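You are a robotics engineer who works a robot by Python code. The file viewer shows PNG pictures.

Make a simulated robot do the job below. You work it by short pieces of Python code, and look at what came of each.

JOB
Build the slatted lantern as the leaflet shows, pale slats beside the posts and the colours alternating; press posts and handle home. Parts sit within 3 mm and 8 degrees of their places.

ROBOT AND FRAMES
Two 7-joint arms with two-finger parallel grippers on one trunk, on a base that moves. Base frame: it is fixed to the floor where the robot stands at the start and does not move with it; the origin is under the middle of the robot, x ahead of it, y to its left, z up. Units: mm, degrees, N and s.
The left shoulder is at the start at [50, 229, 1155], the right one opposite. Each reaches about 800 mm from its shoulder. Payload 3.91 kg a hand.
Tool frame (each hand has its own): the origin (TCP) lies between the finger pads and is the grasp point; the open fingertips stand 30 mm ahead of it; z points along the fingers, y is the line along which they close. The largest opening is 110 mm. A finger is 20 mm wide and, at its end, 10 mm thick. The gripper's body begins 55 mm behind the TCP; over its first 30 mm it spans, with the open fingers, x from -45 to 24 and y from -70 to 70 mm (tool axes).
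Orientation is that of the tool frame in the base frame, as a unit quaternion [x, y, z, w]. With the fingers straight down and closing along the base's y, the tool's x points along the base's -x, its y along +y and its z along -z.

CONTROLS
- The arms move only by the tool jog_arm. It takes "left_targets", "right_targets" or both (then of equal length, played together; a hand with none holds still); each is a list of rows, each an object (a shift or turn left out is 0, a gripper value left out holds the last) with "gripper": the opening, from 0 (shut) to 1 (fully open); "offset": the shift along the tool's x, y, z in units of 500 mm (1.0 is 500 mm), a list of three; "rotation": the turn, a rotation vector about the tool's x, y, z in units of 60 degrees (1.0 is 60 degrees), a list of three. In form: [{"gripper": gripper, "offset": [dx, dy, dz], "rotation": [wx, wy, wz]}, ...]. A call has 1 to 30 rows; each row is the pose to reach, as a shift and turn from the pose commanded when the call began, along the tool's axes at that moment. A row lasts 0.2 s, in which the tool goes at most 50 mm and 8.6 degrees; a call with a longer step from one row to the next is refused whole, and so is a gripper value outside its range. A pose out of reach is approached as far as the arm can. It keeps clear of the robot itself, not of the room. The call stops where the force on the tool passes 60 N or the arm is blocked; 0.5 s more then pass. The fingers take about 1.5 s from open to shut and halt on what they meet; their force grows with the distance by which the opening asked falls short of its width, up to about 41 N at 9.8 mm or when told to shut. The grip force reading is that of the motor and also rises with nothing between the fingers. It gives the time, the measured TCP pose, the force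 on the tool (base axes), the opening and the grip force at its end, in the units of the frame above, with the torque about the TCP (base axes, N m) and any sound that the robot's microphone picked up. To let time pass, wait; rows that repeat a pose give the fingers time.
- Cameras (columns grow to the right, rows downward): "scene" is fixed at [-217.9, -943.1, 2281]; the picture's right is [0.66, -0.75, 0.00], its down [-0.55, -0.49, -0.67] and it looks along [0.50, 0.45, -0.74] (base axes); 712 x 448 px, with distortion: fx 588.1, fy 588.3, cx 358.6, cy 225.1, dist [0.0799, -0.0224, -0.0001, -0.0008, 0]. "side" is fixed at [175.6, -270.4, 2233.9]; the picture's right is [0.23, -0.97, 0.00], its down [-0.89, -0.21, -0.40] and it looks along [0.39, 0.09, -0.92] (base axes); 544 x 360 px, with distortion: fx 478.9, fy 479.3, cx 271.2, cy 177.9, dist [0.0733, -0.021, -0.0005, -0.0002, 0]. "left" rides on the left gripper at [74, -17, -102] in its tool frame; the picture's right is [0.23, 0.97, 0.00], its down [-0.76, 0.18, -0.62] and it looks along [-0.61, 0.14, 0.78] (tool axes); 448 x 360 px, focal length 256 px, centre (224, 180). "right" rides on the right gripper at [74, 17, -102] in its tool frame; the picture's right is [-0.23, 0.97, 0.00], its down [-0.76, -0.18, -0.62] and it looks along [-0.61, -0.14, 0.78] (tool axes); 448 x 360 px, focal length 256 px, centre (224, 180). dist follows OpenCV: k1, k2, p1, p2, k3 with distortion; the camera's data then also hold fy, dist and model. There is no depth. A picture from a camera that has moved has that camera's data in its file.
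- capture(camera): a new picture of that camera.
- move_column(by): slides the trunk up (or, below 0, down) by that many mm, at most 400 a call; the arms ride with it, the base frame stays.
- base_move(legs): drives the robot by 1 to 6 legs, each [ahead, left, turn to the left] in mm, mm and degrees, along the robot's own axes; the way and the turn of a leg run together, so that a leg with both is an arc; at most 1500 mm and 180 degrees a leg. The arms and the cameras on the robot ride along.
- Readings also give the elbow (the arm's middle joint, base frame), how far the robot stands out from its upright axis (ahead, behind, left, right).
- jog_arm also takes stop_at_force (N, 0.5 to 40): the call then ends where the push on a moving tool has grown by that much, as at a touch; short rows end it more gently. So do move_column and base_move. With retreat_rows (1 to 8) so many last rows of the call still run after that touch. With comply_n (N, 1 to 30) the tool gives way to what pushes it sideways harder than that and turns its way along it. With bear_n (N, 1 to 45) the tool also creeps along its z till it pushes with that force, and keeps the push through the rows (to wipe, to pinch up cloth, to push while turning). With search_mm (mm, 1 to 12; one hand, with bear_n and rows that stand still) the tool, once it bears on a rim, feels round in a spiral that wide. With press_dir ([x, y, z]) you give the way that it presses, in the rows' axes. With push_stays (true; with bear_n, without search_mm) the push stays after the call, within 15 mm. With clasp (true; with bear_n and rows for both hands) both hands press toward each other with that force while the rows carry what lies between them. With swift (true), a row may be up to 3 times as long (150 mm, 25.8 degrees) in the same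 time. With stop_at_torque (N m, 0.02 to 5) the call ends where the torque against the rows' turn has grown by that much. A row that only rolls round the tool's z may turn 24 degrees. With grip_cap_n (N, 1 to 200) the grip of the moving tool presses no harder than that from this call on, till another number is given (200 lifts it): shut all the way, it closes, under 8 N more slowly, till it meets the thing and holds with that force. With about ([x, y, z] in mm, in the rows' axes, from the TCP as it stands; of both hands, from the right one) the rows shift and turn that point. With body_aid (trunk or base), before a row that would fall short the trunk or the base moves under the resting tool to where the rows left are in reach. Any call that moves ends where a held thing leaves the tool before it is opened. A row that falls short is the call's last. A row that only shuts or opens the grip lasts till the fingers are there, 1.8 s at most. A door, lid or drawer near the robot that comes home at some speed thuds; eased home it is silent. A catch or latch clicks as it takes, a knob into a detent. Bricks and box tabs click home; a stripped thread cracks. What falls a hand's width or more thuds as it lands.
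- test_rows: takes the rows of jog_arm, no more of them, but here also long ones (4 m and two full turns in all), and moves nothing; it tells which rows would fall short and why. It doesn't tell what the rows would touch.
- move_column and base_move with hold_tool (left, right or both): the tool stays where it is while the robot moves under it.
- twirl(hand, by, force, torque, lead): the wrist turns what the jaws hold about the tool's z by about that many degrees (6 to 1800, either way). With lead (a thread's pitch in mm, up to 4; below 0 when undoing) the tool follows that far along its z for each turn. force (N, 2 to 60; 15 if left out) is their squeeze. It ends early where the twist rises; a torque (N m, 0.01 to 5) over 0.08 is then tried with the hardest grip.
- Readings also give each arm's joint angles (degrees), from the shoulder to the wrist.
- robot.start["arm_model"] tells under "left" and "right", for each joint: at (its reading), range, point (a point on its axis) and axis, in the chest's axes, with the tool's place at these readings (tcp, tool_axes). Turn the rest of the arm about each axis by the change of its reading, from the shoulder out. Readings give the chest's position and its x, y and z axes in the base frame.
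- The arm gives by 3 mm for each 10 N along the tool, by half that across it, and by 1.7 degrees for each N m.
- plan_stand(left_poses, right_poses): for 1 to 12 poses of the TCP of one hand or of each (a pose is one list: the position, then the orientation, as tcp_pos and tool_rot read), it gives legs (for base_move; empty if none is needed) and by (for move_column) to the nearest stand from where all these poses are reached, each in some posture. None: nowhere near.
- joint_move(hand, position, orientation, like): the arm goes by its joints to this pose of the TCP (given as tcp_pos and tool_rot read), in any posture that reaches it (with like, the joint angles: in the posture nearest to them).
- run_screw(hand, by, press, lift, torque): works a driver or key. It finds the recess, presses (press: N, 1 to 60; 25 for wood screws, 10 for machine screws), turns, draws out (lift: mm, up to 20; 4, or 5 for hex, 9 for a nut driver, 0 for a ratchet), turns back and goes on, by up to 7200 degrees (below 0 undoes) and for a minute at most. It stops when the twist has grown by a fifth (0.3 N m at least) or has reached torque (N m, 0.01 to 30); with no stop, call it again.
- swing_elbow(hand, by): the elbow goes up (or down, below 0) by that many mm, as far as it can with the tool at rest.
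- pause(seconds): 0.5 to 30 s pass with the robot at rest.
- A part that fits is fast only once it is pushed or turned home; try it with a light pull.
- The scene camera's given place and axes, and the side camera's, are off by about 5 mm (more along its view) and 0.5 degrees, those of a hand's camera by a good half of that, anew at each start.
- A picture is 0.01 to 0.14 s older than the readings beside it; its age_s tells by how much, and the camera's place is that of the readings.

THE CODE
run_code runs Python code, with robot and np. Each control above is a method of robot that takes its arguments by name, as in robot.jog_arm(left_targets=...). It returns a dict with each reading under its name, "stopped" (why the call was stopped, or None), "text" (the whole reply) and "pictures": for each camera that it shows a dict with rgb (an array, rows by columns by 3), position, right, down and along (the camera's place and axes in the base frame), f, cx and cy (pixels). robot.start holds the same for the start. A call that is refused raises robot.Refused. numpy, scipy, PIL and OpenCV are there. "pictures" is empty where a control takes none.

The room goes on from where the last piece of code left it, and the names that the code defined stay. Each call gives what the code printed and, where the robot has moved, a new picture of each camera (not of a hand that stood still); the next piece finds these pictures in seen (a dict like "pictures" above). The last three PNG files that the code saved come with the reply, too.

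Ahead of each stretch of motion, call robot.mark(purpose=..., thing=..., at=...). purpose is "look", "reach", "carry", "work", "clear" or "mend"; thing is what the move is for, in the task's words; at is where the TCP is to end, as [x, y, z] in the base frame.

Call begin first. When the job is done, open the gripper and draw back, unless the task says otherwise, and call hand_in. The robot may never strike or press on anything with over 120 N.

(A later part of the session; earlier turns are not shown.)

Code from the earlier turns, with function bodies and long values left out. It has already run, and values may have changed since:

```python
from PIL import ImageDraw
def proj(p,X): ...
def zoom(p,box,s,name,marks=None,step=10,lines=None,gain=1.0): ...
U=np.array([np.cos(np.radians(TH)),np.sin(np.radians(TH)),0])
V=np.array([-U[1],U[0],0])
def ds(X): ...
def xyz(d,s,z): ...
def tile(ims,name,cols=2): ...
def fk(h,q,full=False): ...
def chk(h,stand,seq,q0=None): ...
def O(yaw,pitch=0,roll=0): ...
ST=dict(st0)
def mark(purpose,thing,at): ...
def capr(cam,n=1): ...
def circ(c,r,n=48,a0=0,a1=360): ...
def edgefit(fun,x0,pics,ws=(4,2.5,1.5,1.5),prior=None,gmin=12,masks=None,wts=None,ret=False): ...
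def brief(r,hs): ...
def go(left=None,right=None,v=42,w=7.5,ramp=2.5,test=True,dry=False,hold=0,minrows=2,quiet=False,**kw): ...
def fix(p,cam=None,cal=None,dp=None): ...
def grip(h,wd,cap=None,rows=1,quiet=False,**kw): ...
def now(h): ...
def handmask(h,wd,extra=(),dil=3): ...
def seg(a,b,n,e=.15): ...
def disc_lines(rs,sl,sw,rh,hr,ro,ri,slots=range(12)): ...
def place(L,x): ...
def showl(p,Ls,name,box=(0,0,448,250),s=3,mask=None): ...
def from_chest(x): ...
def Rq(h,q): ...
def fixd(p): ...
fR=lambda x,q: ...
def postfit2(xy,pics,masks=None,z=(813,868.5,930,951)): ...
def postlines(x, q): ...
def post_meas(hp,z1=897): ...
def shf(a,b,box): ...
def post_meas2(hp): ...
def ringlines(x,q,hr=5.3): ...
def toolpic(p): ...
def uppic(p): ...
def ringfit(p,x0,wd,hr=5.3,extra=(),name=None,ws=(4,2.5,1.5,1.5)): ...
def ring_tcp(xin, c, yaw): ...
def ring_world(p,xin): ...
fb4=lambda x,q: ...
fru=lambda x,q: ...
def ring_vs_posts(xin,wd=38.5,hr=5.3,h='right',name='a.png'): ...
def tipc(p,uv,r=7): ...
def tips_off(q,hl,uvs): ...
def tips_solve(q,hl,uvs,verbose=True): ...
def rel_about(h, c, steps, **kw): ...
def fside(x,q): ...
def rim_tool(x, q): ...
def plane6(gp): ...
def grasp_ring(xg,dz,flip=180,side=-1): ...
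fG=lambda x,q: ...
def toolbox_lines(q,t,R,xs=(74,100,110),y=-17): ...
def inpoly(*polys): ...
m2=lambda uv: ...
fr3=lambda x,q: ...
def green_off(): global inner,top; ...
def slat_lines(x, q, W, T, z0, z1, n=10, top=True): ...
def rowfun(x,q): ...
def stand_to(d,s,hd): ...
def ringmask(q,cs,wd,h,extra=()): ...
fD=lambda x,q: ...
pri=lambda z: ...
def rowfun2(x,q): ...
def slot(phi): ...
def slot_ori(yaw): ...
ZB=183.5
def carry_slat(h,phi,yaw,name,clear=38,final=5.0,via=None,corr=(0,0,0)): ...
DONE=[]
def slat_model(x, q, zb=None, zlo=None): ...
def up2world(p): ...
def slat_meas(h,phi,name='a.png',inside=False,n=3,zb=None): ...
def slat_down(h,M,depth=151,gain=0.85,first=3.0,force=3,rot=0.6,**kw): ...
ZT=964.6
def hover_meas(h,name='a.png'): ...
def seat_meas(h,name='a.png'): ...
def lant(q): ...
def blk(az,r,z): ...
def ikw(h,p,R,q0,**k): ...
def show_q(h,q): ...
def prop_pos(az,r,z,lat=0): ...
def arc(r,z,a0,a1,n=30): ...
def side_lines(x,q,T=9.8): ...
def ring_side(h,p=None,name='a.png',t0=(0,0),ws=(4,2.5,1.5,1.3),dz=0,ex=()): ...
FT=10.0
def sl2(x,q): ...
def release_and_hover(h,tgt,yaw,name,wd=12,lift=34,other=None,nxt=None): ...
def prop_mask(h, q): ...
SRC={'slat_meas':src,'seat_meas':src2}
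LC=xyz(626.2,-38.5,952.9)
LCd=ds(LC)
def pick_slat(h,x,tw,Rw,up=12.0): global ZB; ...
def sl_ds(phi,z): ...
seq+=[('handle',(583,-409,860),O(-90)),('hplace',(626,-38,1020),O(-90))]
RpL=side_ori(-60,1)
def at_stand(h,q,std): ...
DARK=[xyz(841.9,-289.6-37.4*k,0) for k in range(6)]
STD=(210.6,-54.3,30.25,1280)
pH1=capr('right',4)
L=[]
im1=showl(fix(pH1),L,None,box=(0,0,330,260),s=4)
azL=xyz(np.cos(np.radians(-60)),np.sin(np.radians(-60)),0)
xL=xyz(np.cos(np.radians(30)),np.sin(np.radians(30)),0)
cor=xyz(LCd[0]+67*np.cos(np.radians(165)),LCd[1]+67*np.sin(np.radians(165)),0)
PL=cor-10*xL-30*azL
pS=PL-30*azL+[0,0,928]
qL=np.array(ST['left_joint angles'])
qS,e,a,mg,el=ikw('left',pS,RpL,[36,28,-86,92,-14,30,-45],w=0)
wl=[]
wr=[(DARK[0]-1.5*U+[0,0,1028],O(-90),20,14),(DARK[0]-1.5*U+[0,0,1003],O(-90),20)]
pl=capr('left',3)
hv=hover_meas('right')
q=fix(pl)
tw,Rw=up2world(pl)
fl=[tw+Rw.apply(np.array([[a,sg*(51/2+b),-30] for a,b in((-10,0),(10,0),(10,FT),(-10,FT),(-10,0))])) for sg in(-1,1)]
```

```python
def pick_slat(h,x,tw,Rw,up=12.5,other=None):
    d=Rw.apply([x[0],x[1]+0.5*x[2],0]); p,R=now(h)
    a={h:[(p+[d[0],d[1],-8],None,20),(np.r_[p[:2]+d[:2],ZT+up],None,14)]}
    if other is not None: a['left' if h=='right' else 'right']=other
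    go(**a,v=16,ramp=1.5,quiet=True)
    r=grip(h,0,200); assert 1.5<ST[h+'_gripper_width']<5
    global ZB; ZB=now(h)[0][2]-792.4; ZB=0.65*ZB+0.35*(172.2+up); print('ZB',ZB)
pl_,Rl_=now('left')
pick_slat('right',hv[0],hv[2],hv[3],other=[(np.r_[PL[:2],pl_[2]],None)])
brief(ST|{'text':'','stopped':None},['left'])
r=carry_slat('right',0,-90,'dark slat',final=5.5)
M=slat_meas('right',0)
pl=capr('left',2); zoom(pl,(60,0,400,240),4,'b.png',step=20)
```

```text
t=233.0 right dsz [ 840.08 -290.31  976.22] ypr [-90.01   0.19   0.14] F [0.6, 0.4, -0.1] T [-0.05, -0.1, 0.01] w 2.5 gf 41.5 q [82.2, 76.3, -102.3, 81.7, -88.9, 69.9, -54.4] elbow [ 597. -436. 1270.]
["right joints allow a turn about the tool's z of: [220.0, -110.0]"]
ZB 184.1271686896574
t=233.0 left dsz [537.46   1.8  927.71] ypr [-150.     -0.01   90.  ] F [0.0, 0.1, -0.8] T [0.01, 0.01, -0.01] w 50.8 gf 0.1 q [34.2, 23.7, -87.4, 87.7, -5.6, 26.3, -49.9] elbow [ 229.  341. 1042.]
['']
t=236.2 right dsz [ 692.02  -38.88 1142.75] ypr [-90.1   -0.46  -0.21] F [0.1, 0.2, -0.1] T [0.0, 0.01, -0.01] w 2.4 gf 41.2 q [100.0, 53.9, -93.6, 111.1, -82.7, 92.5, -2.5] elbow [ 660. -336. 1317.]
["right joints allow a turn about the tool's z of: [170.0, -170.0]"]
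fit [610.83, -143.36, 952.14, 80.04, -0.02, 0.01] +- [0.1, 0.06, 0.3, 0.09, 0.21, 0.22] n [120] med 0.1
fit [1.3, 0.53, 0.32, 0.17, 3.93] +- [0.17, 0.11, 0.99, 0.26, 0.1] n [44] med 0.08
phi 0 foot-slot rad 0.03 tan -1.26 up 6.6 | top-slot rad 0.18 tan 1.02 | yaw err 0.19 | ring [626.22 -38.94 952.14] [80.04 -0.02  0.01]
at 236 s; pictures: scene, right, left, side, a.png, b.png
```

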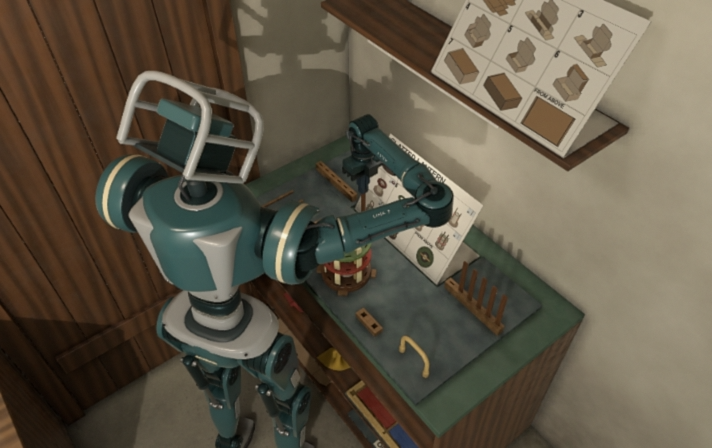

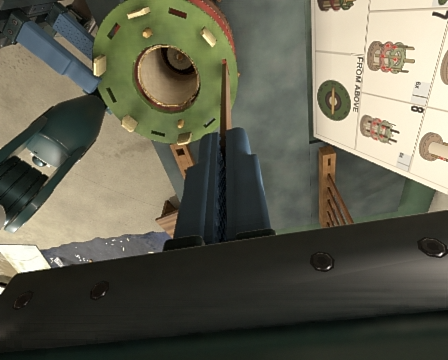

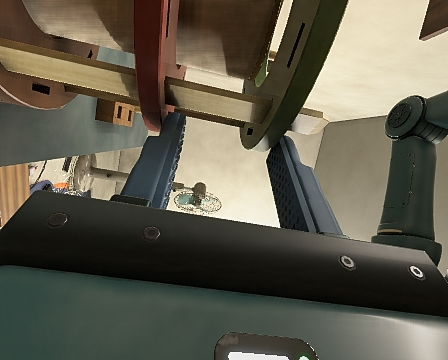

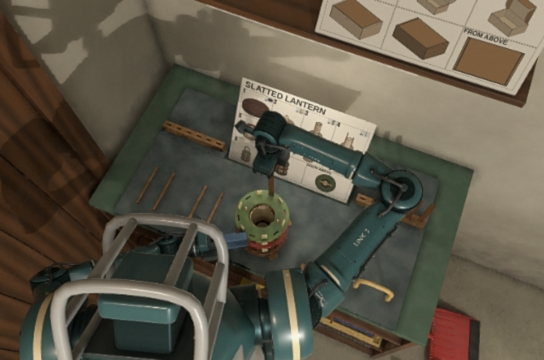

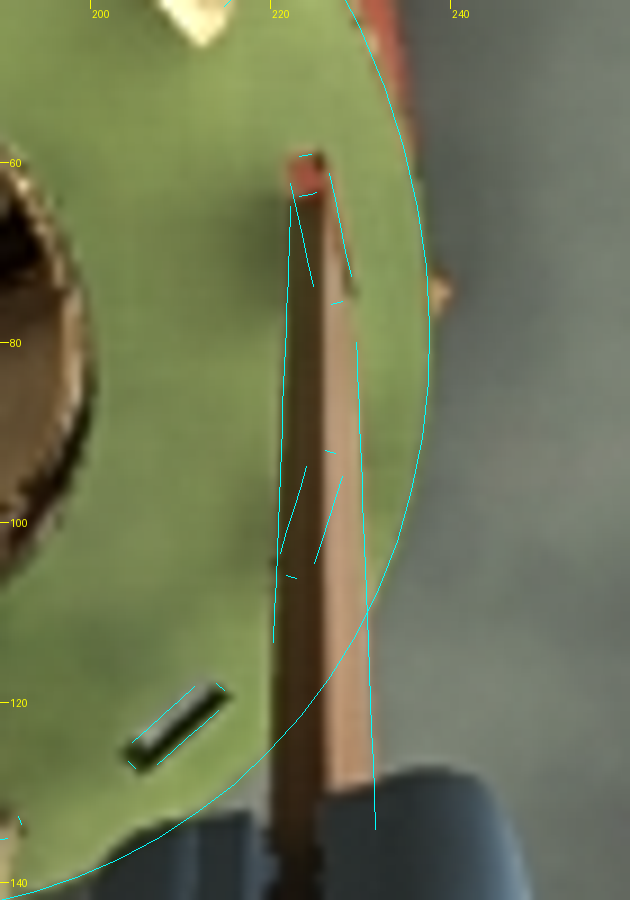

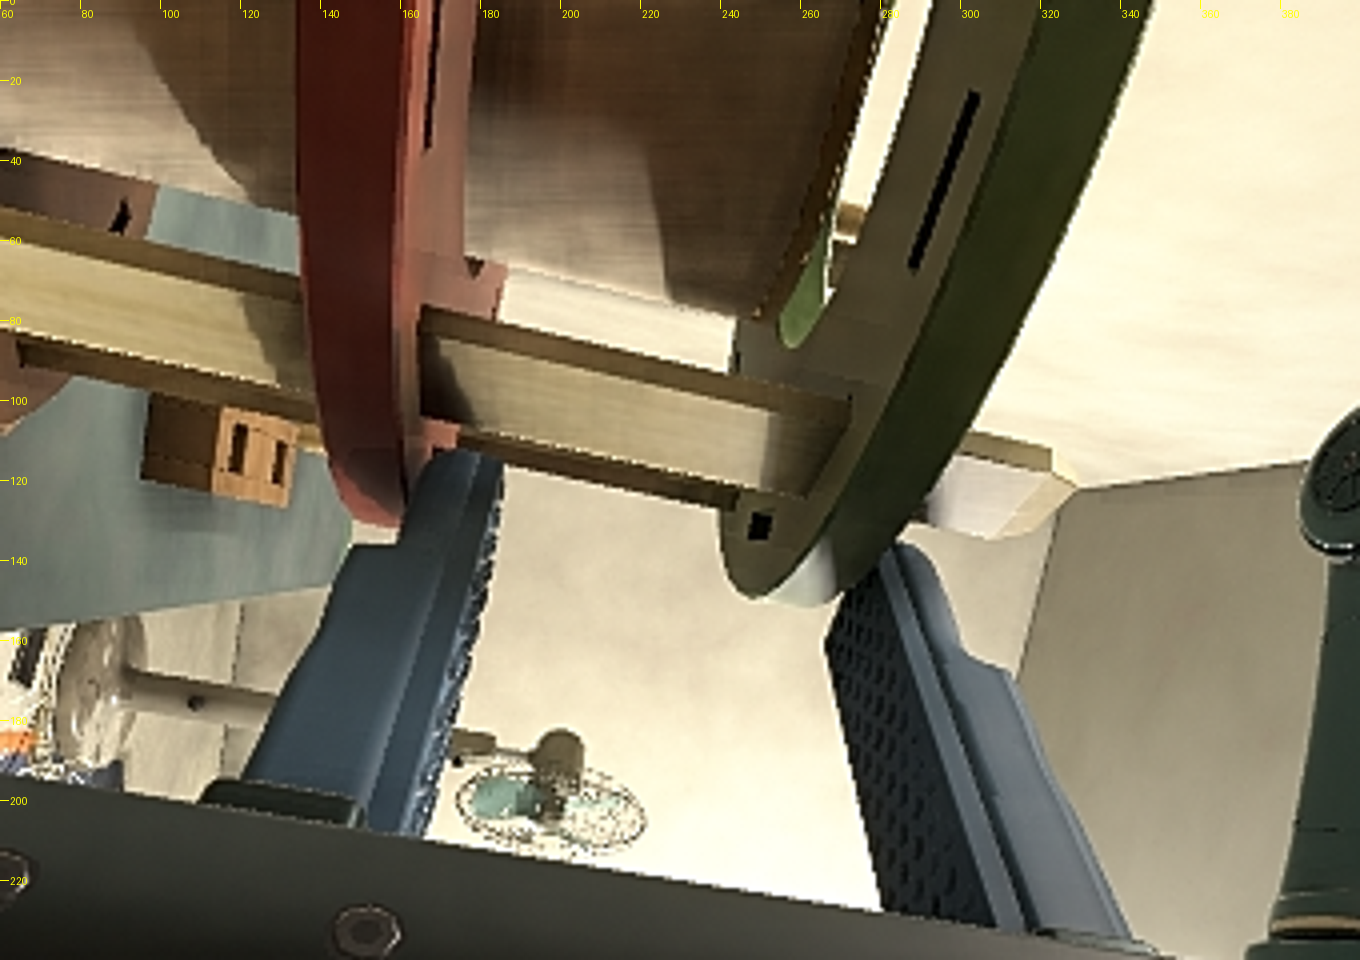

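```python
q=fix(M['p']); tl,Rl=now('left')
fl=[tl+Rl.apply(np.array([[a,25.5+b,c] for a,c in((-10,0),(-10,30),(10,30),(10,0))])) for b in(0,10)]
showl(q,fl+place(disc_lines(66,16.8,4.6,49,0,77.5,0),M['xg']),'a.png',box=(50,30,150,130),s=9)
```

```text
at 236 s; pictures: a.png
```

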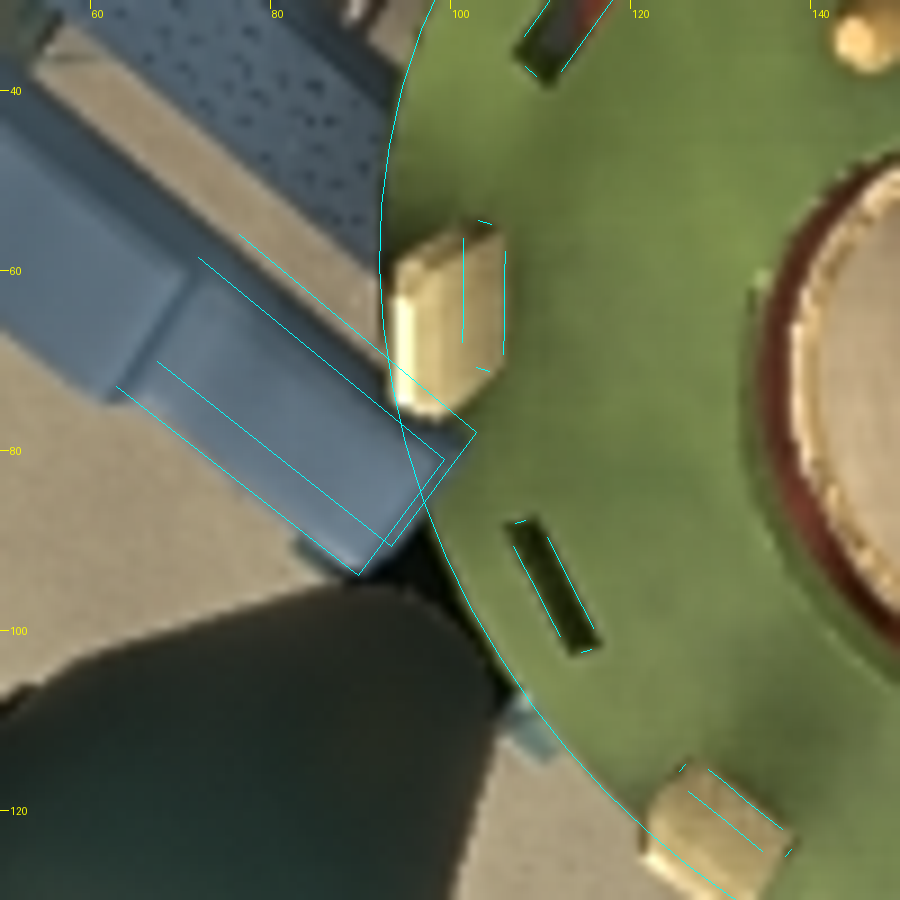

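```python
d=slat_down('right',M,depth=153,force=3.5,rot=0.65)
seat_meas('right')
```

```text
t=243.5 right dsz [693.3  -37.52 986.79] ypr [-89.98   0.14  -0.26] F [-0.3, -0.1, 1.4] T [-0.11, 0.03, -0.02] w 2.4 gf 40.7 q [84.2, 52.0, -102.6, 108.3, -98.8, 74.7, -1.9] elbow [ 664. -326. 1258.]
STOPPED stopped in row 24 (right hand): the force on the tool changed by as much as was asked; the commanded pose now lies on the row's line, as far along as the tool got
["right joints allow a turn about the tool's z of: [170.0, -170.0]", "stopped in row 24 (right hand): the force on the tool changed by as much as was asked; the commanded pose now lies on the row's line, as far along as the tool got"]
foot below ring top: 149.4
fit [611.59, -143.45, 951.86, 80.82, -0.13, -0.04] +- [0.13, 0.05, 0.18, 0.1, 0.12, 0.1] n [92] med 0.15
ring [626.98 -38.9  951.86] [80.82 -0.13 -0.04] fingertips above ring 5.0
at 243 s; pictures: scene, right, side, a.png
```

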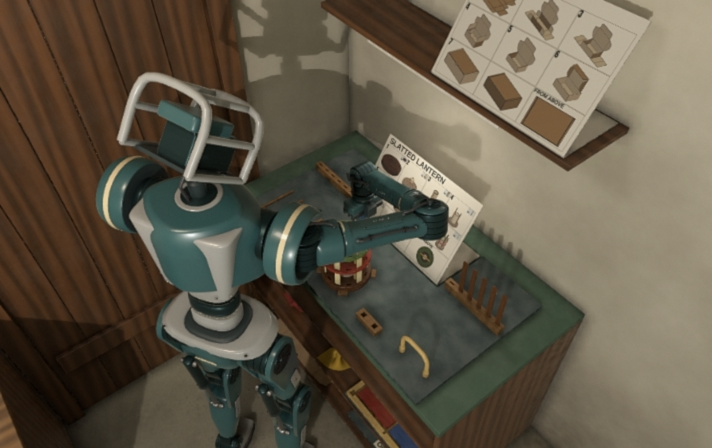

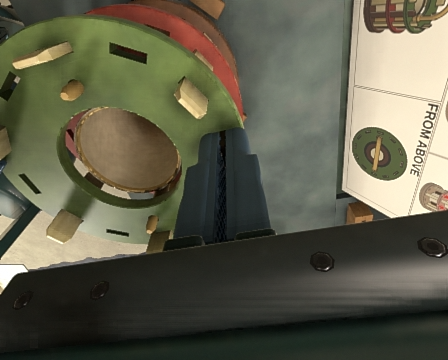

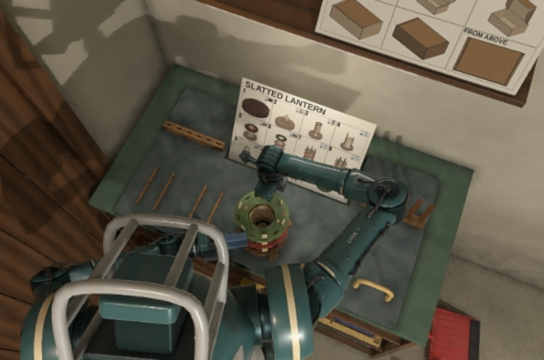

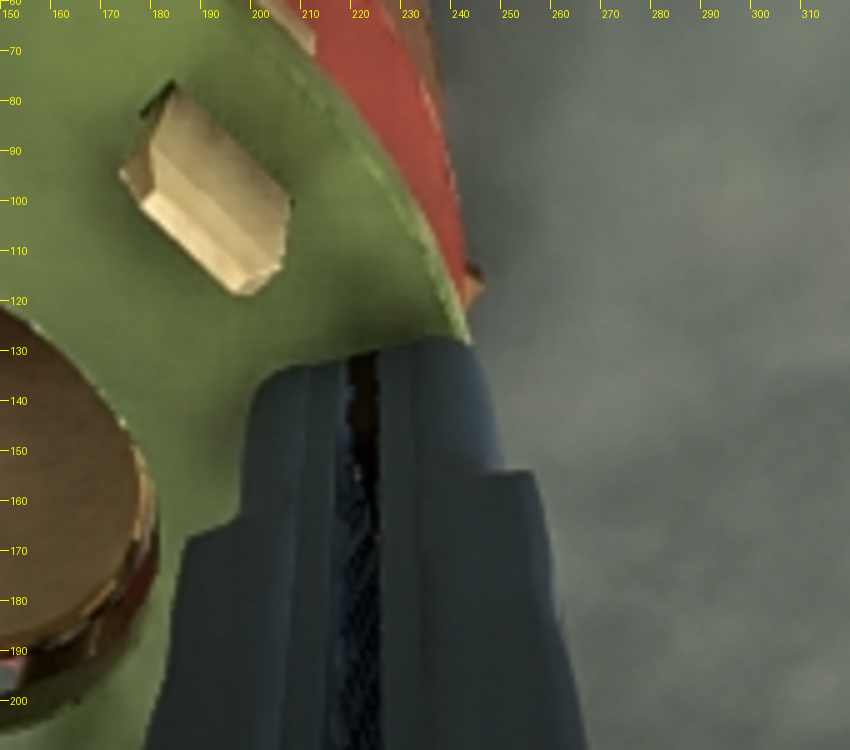

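```python
DONE.append(0)
DARK=[xyz(840.0,-290.3-37.3*k,0) for k in range(6)]
r=release_and_hover('right',DARK[1],-90,'dark slat')
hv=hover_meas('right'); print(hv[:2])
```

```text
t=247.5 right dsz [ 841.31 -329.79 1004.08] ypr [-90.01  -0.01  -0.04] F [-0.2, 0.8, 0.4] T [0.01, 0.01, 0.01] w 20.0 gf 0.0 q [83.1, 81.0, -98.9, 80.9, -88.5, 74.3, -60.1] elbow [ 581. -454. 1272.]
["right joints allow a turn about the tool's z of: [230.0, -110.0]"]
fit [-7.73, 0.19, 2.97] +- [0.24, 0.14, 0.25] n [33] med 0.18
(array([-7.73,  0.19,  2.97]), 33)
at 247 s; pictures: scene, right, side, a.png
```

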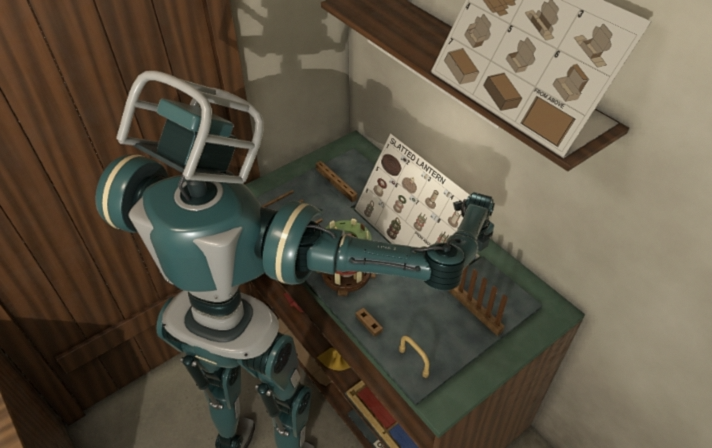

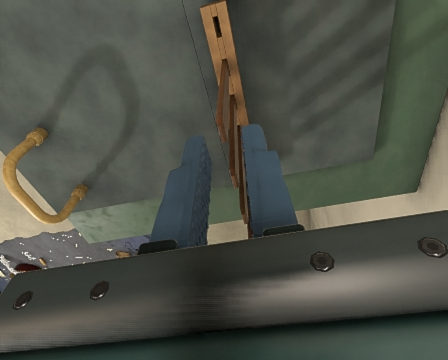

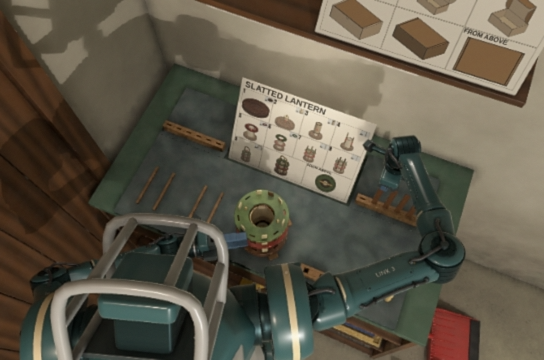

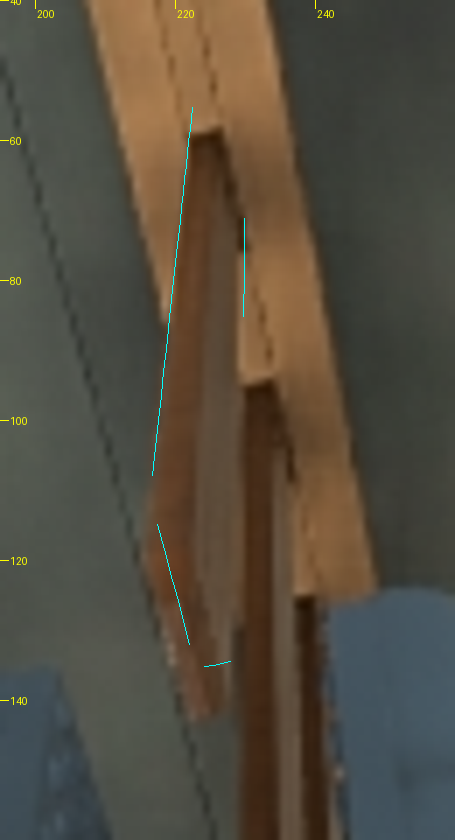

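```python
def hover_meas(h,tgt=None,name='a.png',lean=2.7):
    p=capr(h,4); u=uppic(p); tw,Rw=up2world(p); sg=1 if u['position'][1]>0 else -1
    zt=ZT-now(h)[0][2]; x0=[0,0,lean]
    if tgt is not None: e=Rw.inv().apply((tgt-now(h)[0])*[1,1,0]); x0=[e[0],e[1]-lean/2,lean]
    def f(x,q):
        a=np.array([x[0],x[1]+x[2],815-tw[2]]); b=np.array([x[0],x[1],zt-4]); tt=np.linspace(.1,.97,22)[:,None]; c=a*(1-tt)+b*tt
        return [c+[-8,-sg*1.95,0],(c+[8,sg*1.95,0])[:8],seg(b+[8,-1.9,0],b+[8,1.9,0],6,.2),seg(b+[-8,-sg*1.95,0],b+[8,-sg*1.95,0],6,.15),seg(np.r_[a[:2]+[-8.3,-2],a[2]],np.r_[a[:2]+[-8.3,2],a[2]],3,.3)][:4]
    x,T=edgefit(f,x0,[u],masks=[handmask(h,20,dil=1)],ws=(2.2,1.6,1.3,1.3),gmin=6,prior=(x0,[1.5,2,1]),ret=True)
    if name: showl(u,f(x,u),name,box=(195,40,260,160),s=7)
    print('x0',np.array(x0),'slat top at',ds(tw+Rw.apply([x[0],x[1],zt])))
    return x,int(T[0][2].sum()),tw,Rw
hv=hover_meas('right',DARK[1]); print(hv[:2])
```

```text
fit [-2.81, -1.72, 3.06] +- [0.11, 0.11, 0.22] n [40] med 0.15
x0 [-2.19 -2.66  2.7 ] slat top at [ 839.42 -327.09  964.58]
(array([-2.81, -1.72,  3.06]), 40)
at 247 s; pictures: a.png
```

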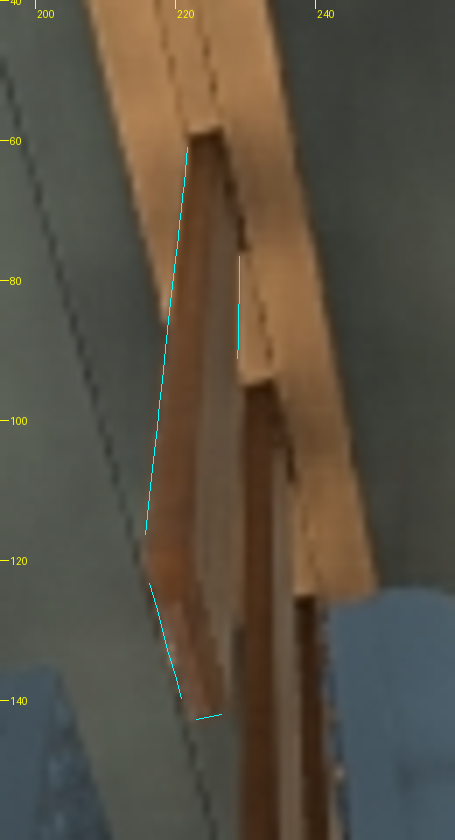

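```python
pick_slat('right',hv[0],hv[2],hv[3])
r=carry_slat('right',60,-30,'dark slat',final=5.5)
M=slat_meas('right',60)
```

```text
t=249.3 right dsz [ 840.21 -327.19  976.83] ypr [-90.04   0.35   0.3 ] F [-0.2, 0.1, 0.2] T [0.01, -0.04, 0.0] w 2.8 gf 41.0 q [79.7, 79.6, -100.0, 79.5, -87.9, 69.5, -60.1] elbow [ 585. -452. 1269.]
["right joints allow a turn about the tool's z of: [230.0, -110.0]"]
ZB 184.52356274693648
t=252.9 right dsz [ 657.98   21.61 1140.18] ypr [-30.35   0.11  -0.11] F [-1.0, -0.1, 0.8] T [0.0, -0.03, -0.01] w 2.8 gf 41.2 q [98.5, 43.0, -91.3, 109.6, -82.5, 92.2, -52.8] elbow [ 672. -281. 1317.]
["right joints allow a turn about the tool's z of: [230.0, -120.0]"]
fit [610.84, -142.21, 950.47, 80.57, -0.03, 0.13] +- [0.08, 0.12, 0.44, 0.1, 0.26, 0.25] n [117] med 0.15
fit [-0.17, 0.97, 0.46, 0.22, 3.56] +- [0.18, 0.14, 1.23, 0.32, 0.12] n [41] med 0.1
phi 60 foot-slot rad 2.76 tan 2.62 up 5.5 | top-slot rad 2.40 tan 1.83 | yaw err -0.58 | ring [626.03 -37.8  950.47] [80.57 -0.03  0.13]
at 253 s; pictures: scene, right, side, a.png
```

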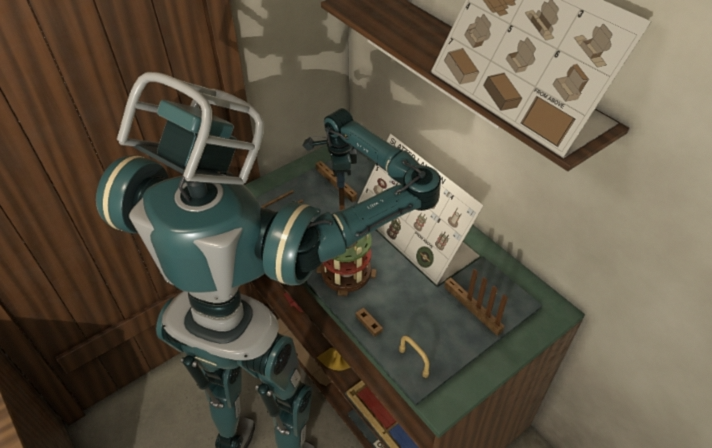

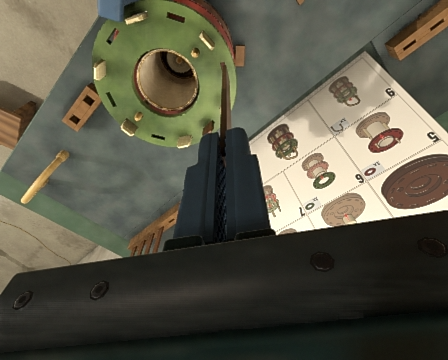

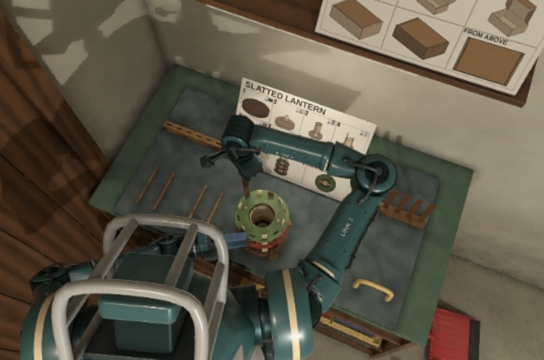

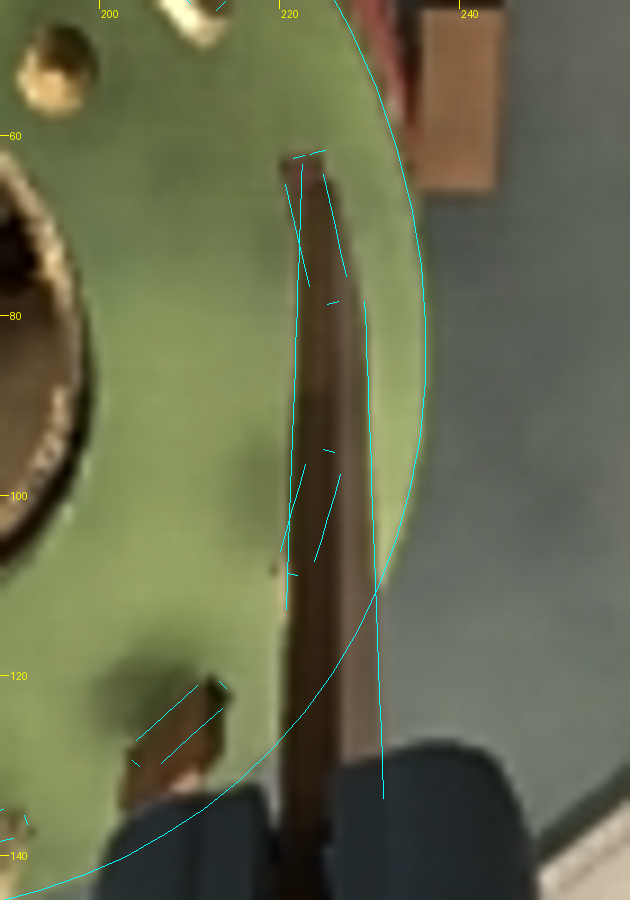

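```python
p=capr('right',10); 
im=zoom(p,(208,52,240,92),24,None,step=4,gain=2.0); 
u=uppic(p); d_=ImageDraw.Draw(im)
for xf,col in((0,(0,255,255)),(2,(255,0,255))):
    uv=proj(u,np.array([[xf-8,-1.9+1,-ZB+4],[xf-8,1.9+1,-ZB+4]])); d_.line([((m[0]-208)*24,(m[1]-52)*24) for m in uv],fill=col)
im.save('a.png')
```

```text
at 253 s; pictures: a.png
```

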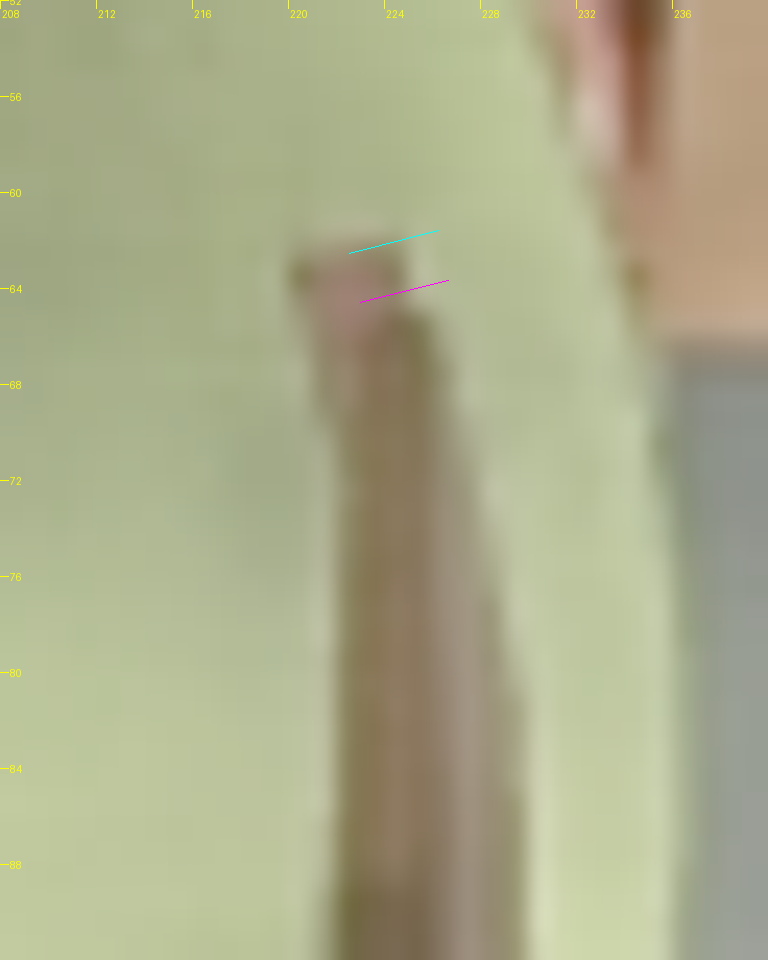

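```python
s_=SRC['slat_meas'].replace("n=3,zb=None):","n=4,zb=None,fx=None):").replace("xs=edgefit(f,[0,0,0,0,3.8],[u],masks=[handmask(h,3,dil=1)],ws=(3,2,1.3,1.3),gmin=8,","xs=edgefit(f,[fx or 0,0.3,0,0,3.8],[u],masks=[handmask(h,3,dil=1)],ws=(3,2,1.3,1.3) if fx is None else (1.4,1.2,1.2,1.2),gmin=8 if fx is None else 4,")
s_=s_.replace("showl(q,[W(l) for l in f(xs,u)]+place(disc_lines(66,16.8,4.6,49,0,77.5,0),xg),name,box=bx,s=9)","i1=showl(q,[W(l) for l in f(xs,u)]+place(disc_lines(66,16.8,4.6,49,0,77.5,0),xg),None,box=bx,s=9); b2=(int(uv[0])-12,int(uv[1])-14,int(uv[0])+12,int(uv[1])+20); i2=zoom(q,b2,26,None,step=4,gain=1.7,lines=[proj(q,W(f(xs,u)[-1]))]); tile([i1,i2],name)")
exec(s_); SRC['slat_meas']=s_
M=slat_meas('right',60,fx=2.7)
```

```text
fit [610.83, -142.22, 950.44, 80.57, -0.04, 0.13] +- [0.08, 0.11, 0.44, 0.09, 0.26, 0.25] n [117] med 0.15
fit [2.86, 0.29, 0.88, 0.15, 3.76] +- [0.16, 0.13, 1.7, 0.37, 0.12] n [43] med 0.11
phi 60 foot-slot rad 2.05 tan -0.39 up 5.5 | top-slot rad 2.32 tan 1.42 | yaw err -0.57 | ring [626.03 -37.81 950.44] [80.57 -0.04  0.13]
at 253 s; pictures: a.png
```

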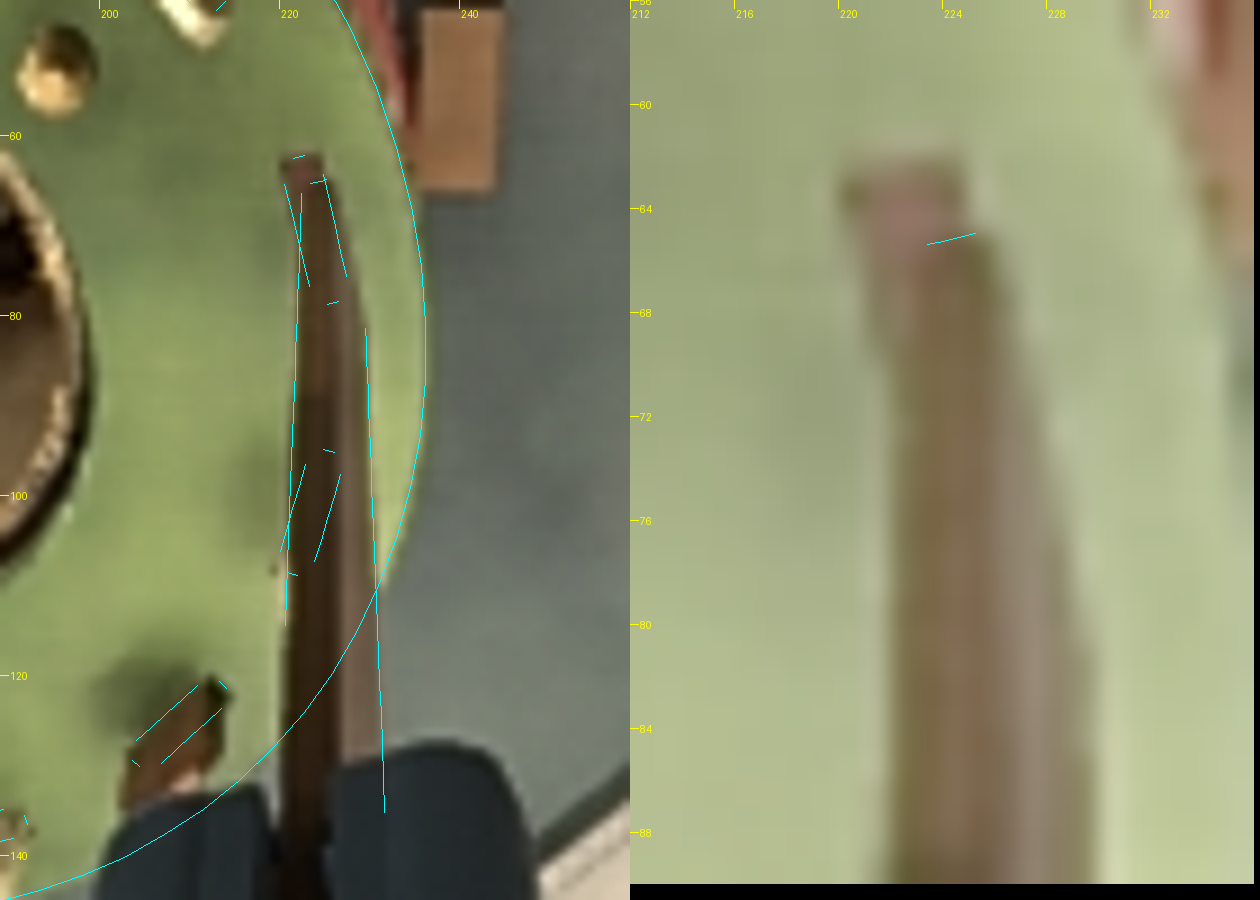

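```python
d=slat_down('right',M,depth=153,force=3.5,rot=0.7)
seat_meas('right')
```

```text
t=259.8 right dsz [659.63  18.28 997.44] ypr [-29.85   0.3   -0.13] F [-0.5, 0.2, 0.2] T [0.01, 0.08, -0.02] w 2.8 gf 40.5 q [83.1, 42.3, -99.8, 107.5, -99.1, 77.8, -53.4] elbow [ 672. -276. 1254.]
STOPPED stopped in row 23 (right hand): the force on the tool changed by as much as was asked; the commanded pose now lies on the row's line, as far along as the tool got
["right joints allow a turn about the tool's z of: [230.0, -120.0]", "stopped in row 23 (right hand): the force on the tool changed by as much as was asked; the commanded pose now lies on the row's line, as far along as the tool got"]
foot below ring top: 137.2
fit [610.51, -143.77, 951.82, 79.9, 0.0, 0.02] +- [0.06, 0.09, 0.17, 0.07, 0.1, 0.11] n [101] med 0.19
ring [625.97 -39.4  951.82] [79.9   0.    0.02] fingertips above ring 15.7
at 260 s; pictures: scene, right, side, a.png
```

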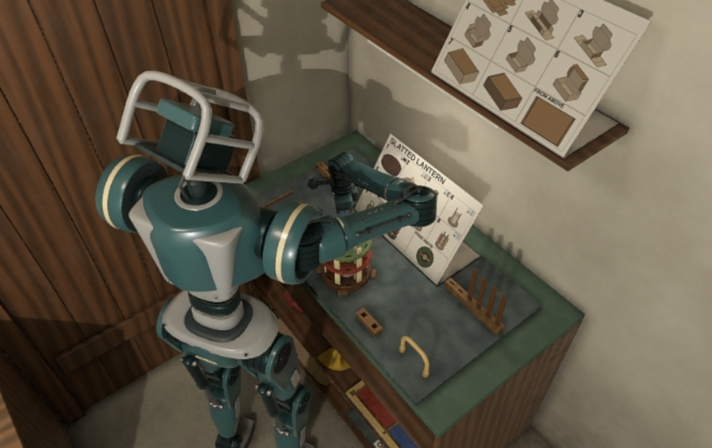

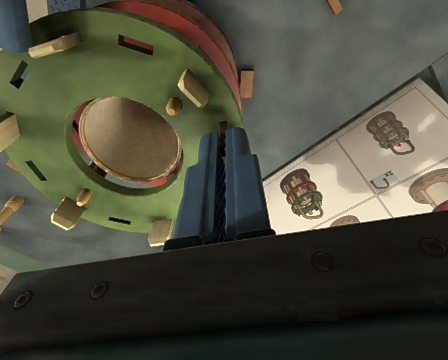

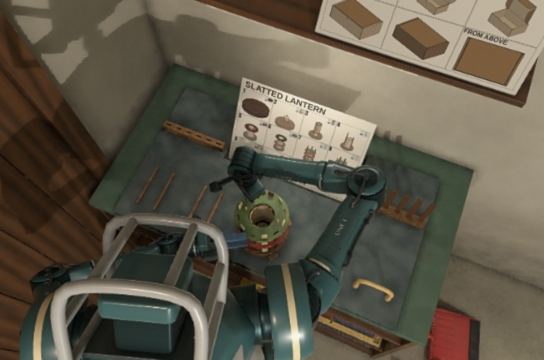

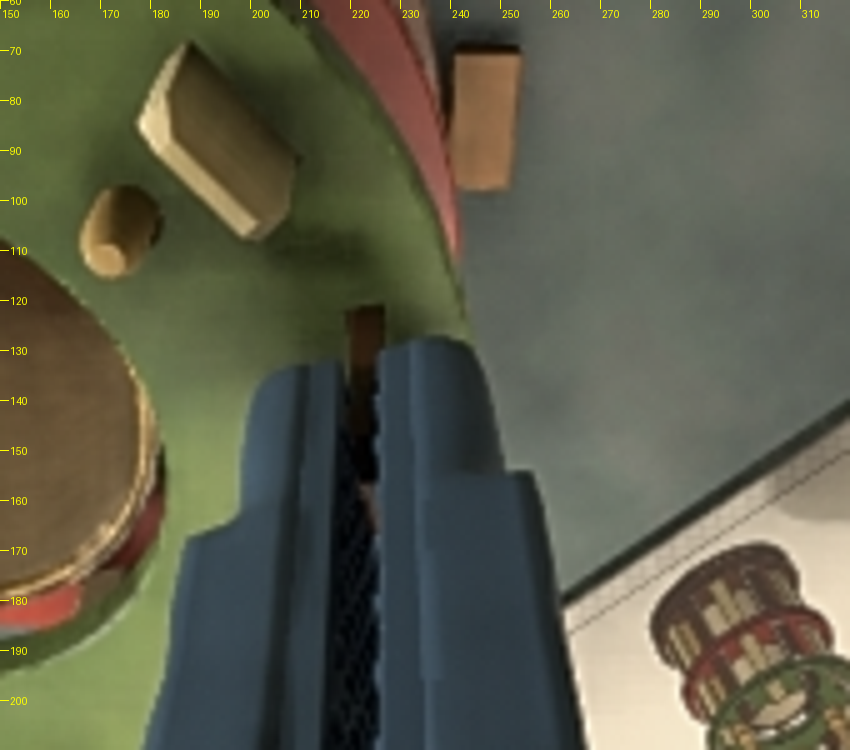

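```python
p0_=capr('right',4)
mark('carry','dark slat',now('right')[0])
grip('right',12)
p1_=capr('right',4)
u=uppic(p1_); tw,Rw=up2world(p1_)
ims=[]
for p_ in(p0_,p1_):
    im=zoom(p_,(195,105,255,185),10,None,gain=1.8); d_=ImageDraw.Draw(im)
    for zt,col in((-30-15.7+21.5,(0,255,255)),(-12.3,(255,0,255))):
        uv=proj(u,np.array([[-4.5,0,zt],[4.5,0,zt]])); d_.line([((m[0]-195)*10,(m[1]-105)*10) for m in uv],fill=col)
    ims.append(im)
tile(ims,'a.png')
```

```text
t=261.2 right dsz [659.57  18.02 994.94] ypr [-29.83   0.3   -0.14] F [-0.7, -0.3, -0.6] T [-0.02, 0.0, -0.03] w 11.7 gf 0.0 q [82.9, 42.3, -99.9, 107.3, -99.2, 77.6, -53.6] elbow [ 675. -279. 1255.]
["right joints allow a turn about the tool's z of: [230.0, -120.0]"]
at 261 s; pictures: scene, right, side, a.png
```

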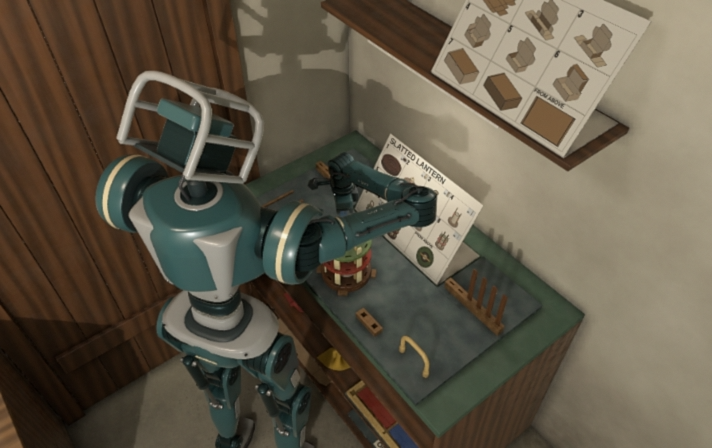

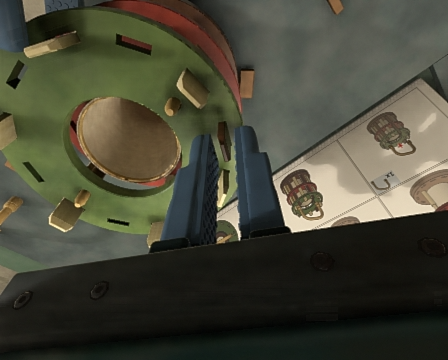

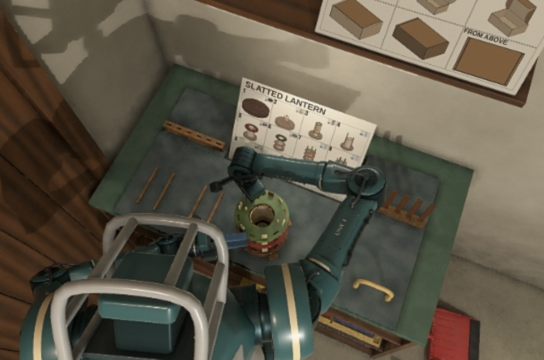

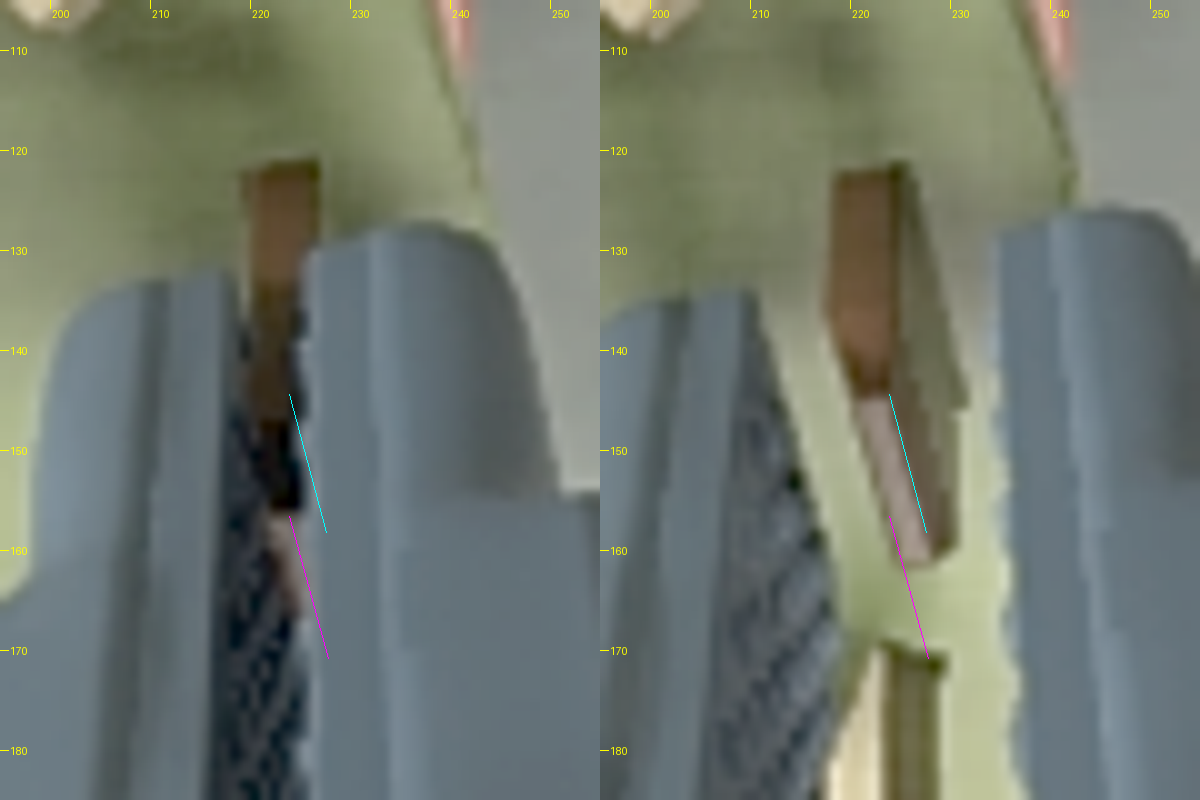

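```python
DONE.append(60)
def release_and_hover(h,tgt,yaw,name,wd=12,lift=34,other=None,nxt=None,opened=False):
    p,R=now(h)
    if not opened:
        mark('clear',name,p+[0,0,lift]); grip(h,wd,quiet=True)
    if tgt is None: return
    mark('reach',nxt or name,tgt+[0,0,ZT+12])
    Rt=O(yaw); a={h:[(np.r_[p[:2],max(p[2]+25,1031)],None,wd,12),(tgt+[0,0,1028],Rt,20,14),(tgt+[0,0,1003],Rt,20)]}
    if other is not None: a['left' if h=='right' else 'right']=other
    return go(**a,v=44,w=7.5)
DARK=[xyz(840.5,-290.0-37.3*k,0) for k in range(6)]
r=release_and_hover('right',DARK[2],-90,'dark slat',opened=True)
hv=hover_meas('right',DARK[2]); print(hv[:2])
```

```text
t=264.4 right dsz [ 841.17 -365.07 1001.53] ypr [-89.91   0.32  -0.23] F [-0.6, -0.1, 0.4] T [0.03, 0.0, -0.01] w 19.7 gf 0.0 q [76.9, 83.6, -92.9, 77.9, -87.7, 74.2, -66.0] elbow [ 569. -465. 1271.]
["right joints allow a turn about the tool's z of: [230.0, -100.0]"]
fit [-0.47, -0.99, 3.09] +- [0.14, 0.1, 0.2] n [39] med 0.13
x0 [-0.47 -2.02  2.7 ] slat top at [ 840.27 -364.88  964.14]
(array([-0.47, -0.99,  3.09]), 39)
at 264 s; pictures: scene, right, side, a.png
```

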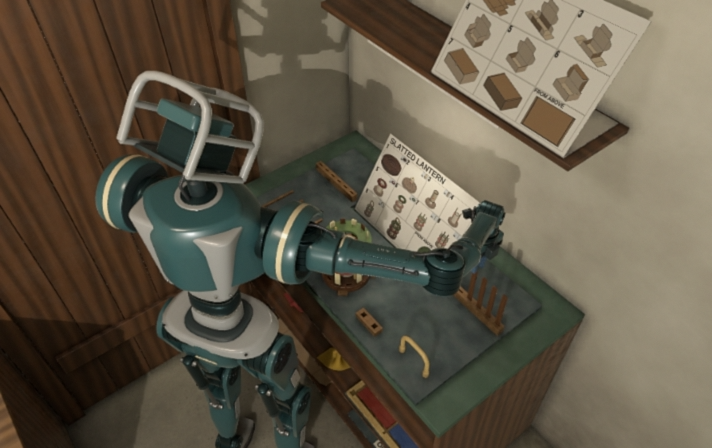

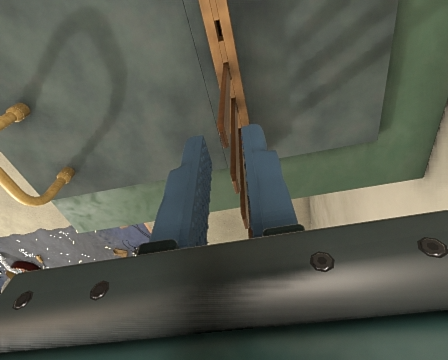

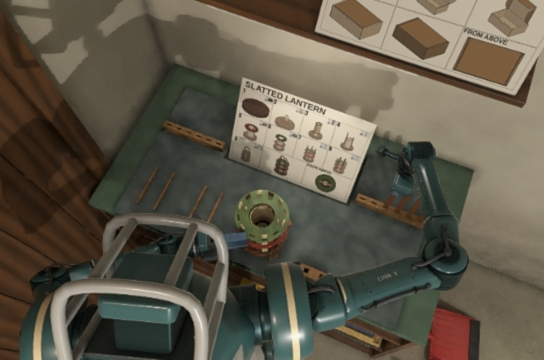

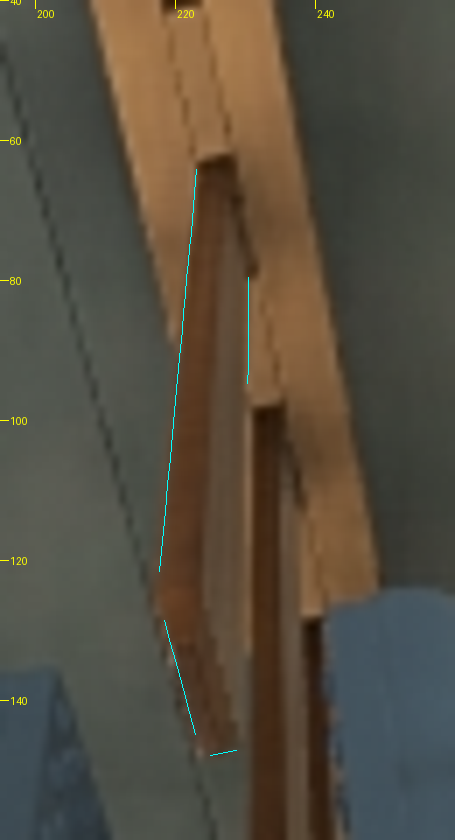

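```python
pick_slat('right',hv[0],hv[2],hv[3])
r=carry_slat('right',300,-150,'dark slat',final=7.5)
M=slat_meas('right',300)
```

```text
t=266.0 right dsz [ 840.76 -363.86  977.74] ypr [-89.79   0.29  -0.15] F [0.5, -0.2, 0.6] T [-0.01, 0.0, 0.02] w 2.8 gf 40.5 q [74.2, 82.2, -94.0, 76.2, -87.0, 70.5, -66.5] elbow [ 575. -462. 1267.]
["right joints allow a turn about the tool's z of: [230.0, -100.0]"]
ZB 185.11308319076454
t=269.4 right dsz [ 659.57  -93.16 1142.88] ypr [-150.3    -0.27    0.48] F [-0.6, -0.3, -0.3] T [-0.01, 0.04, 0.0] w 2.7 gf 40.4 q [90.1, 64.9, -80.4, 123.6, -84.6, 98.6, 59.5] elbow [ 636. -388. 1286.]
["right joints allow a turn about the tool's z of: [110.0, -230.0]"]
fit [609.66, -144.56, 951.99, 79.83, 0.0, -0.2] +- [0.16, 0.14, 0.37, 0.16, 0.31, 0.32] n [86] med 0.16
fit [-0.49, 0.88, 0.16, 0.0, 3.85] +- [0.15, 0.11, 0.82, 0.21, 0.1] n [46] med 0.09
phi 300 foot-slot rad -0.07 tan 2.93 up 5.8 | top-slot rad -2.32 tan 3.19 | yaw err 0.24 | ring [625.27 -40.31 951.99] [79.83  0.   -0.2 ]
at 269 s; pictures: scene, right, side, a.png
```

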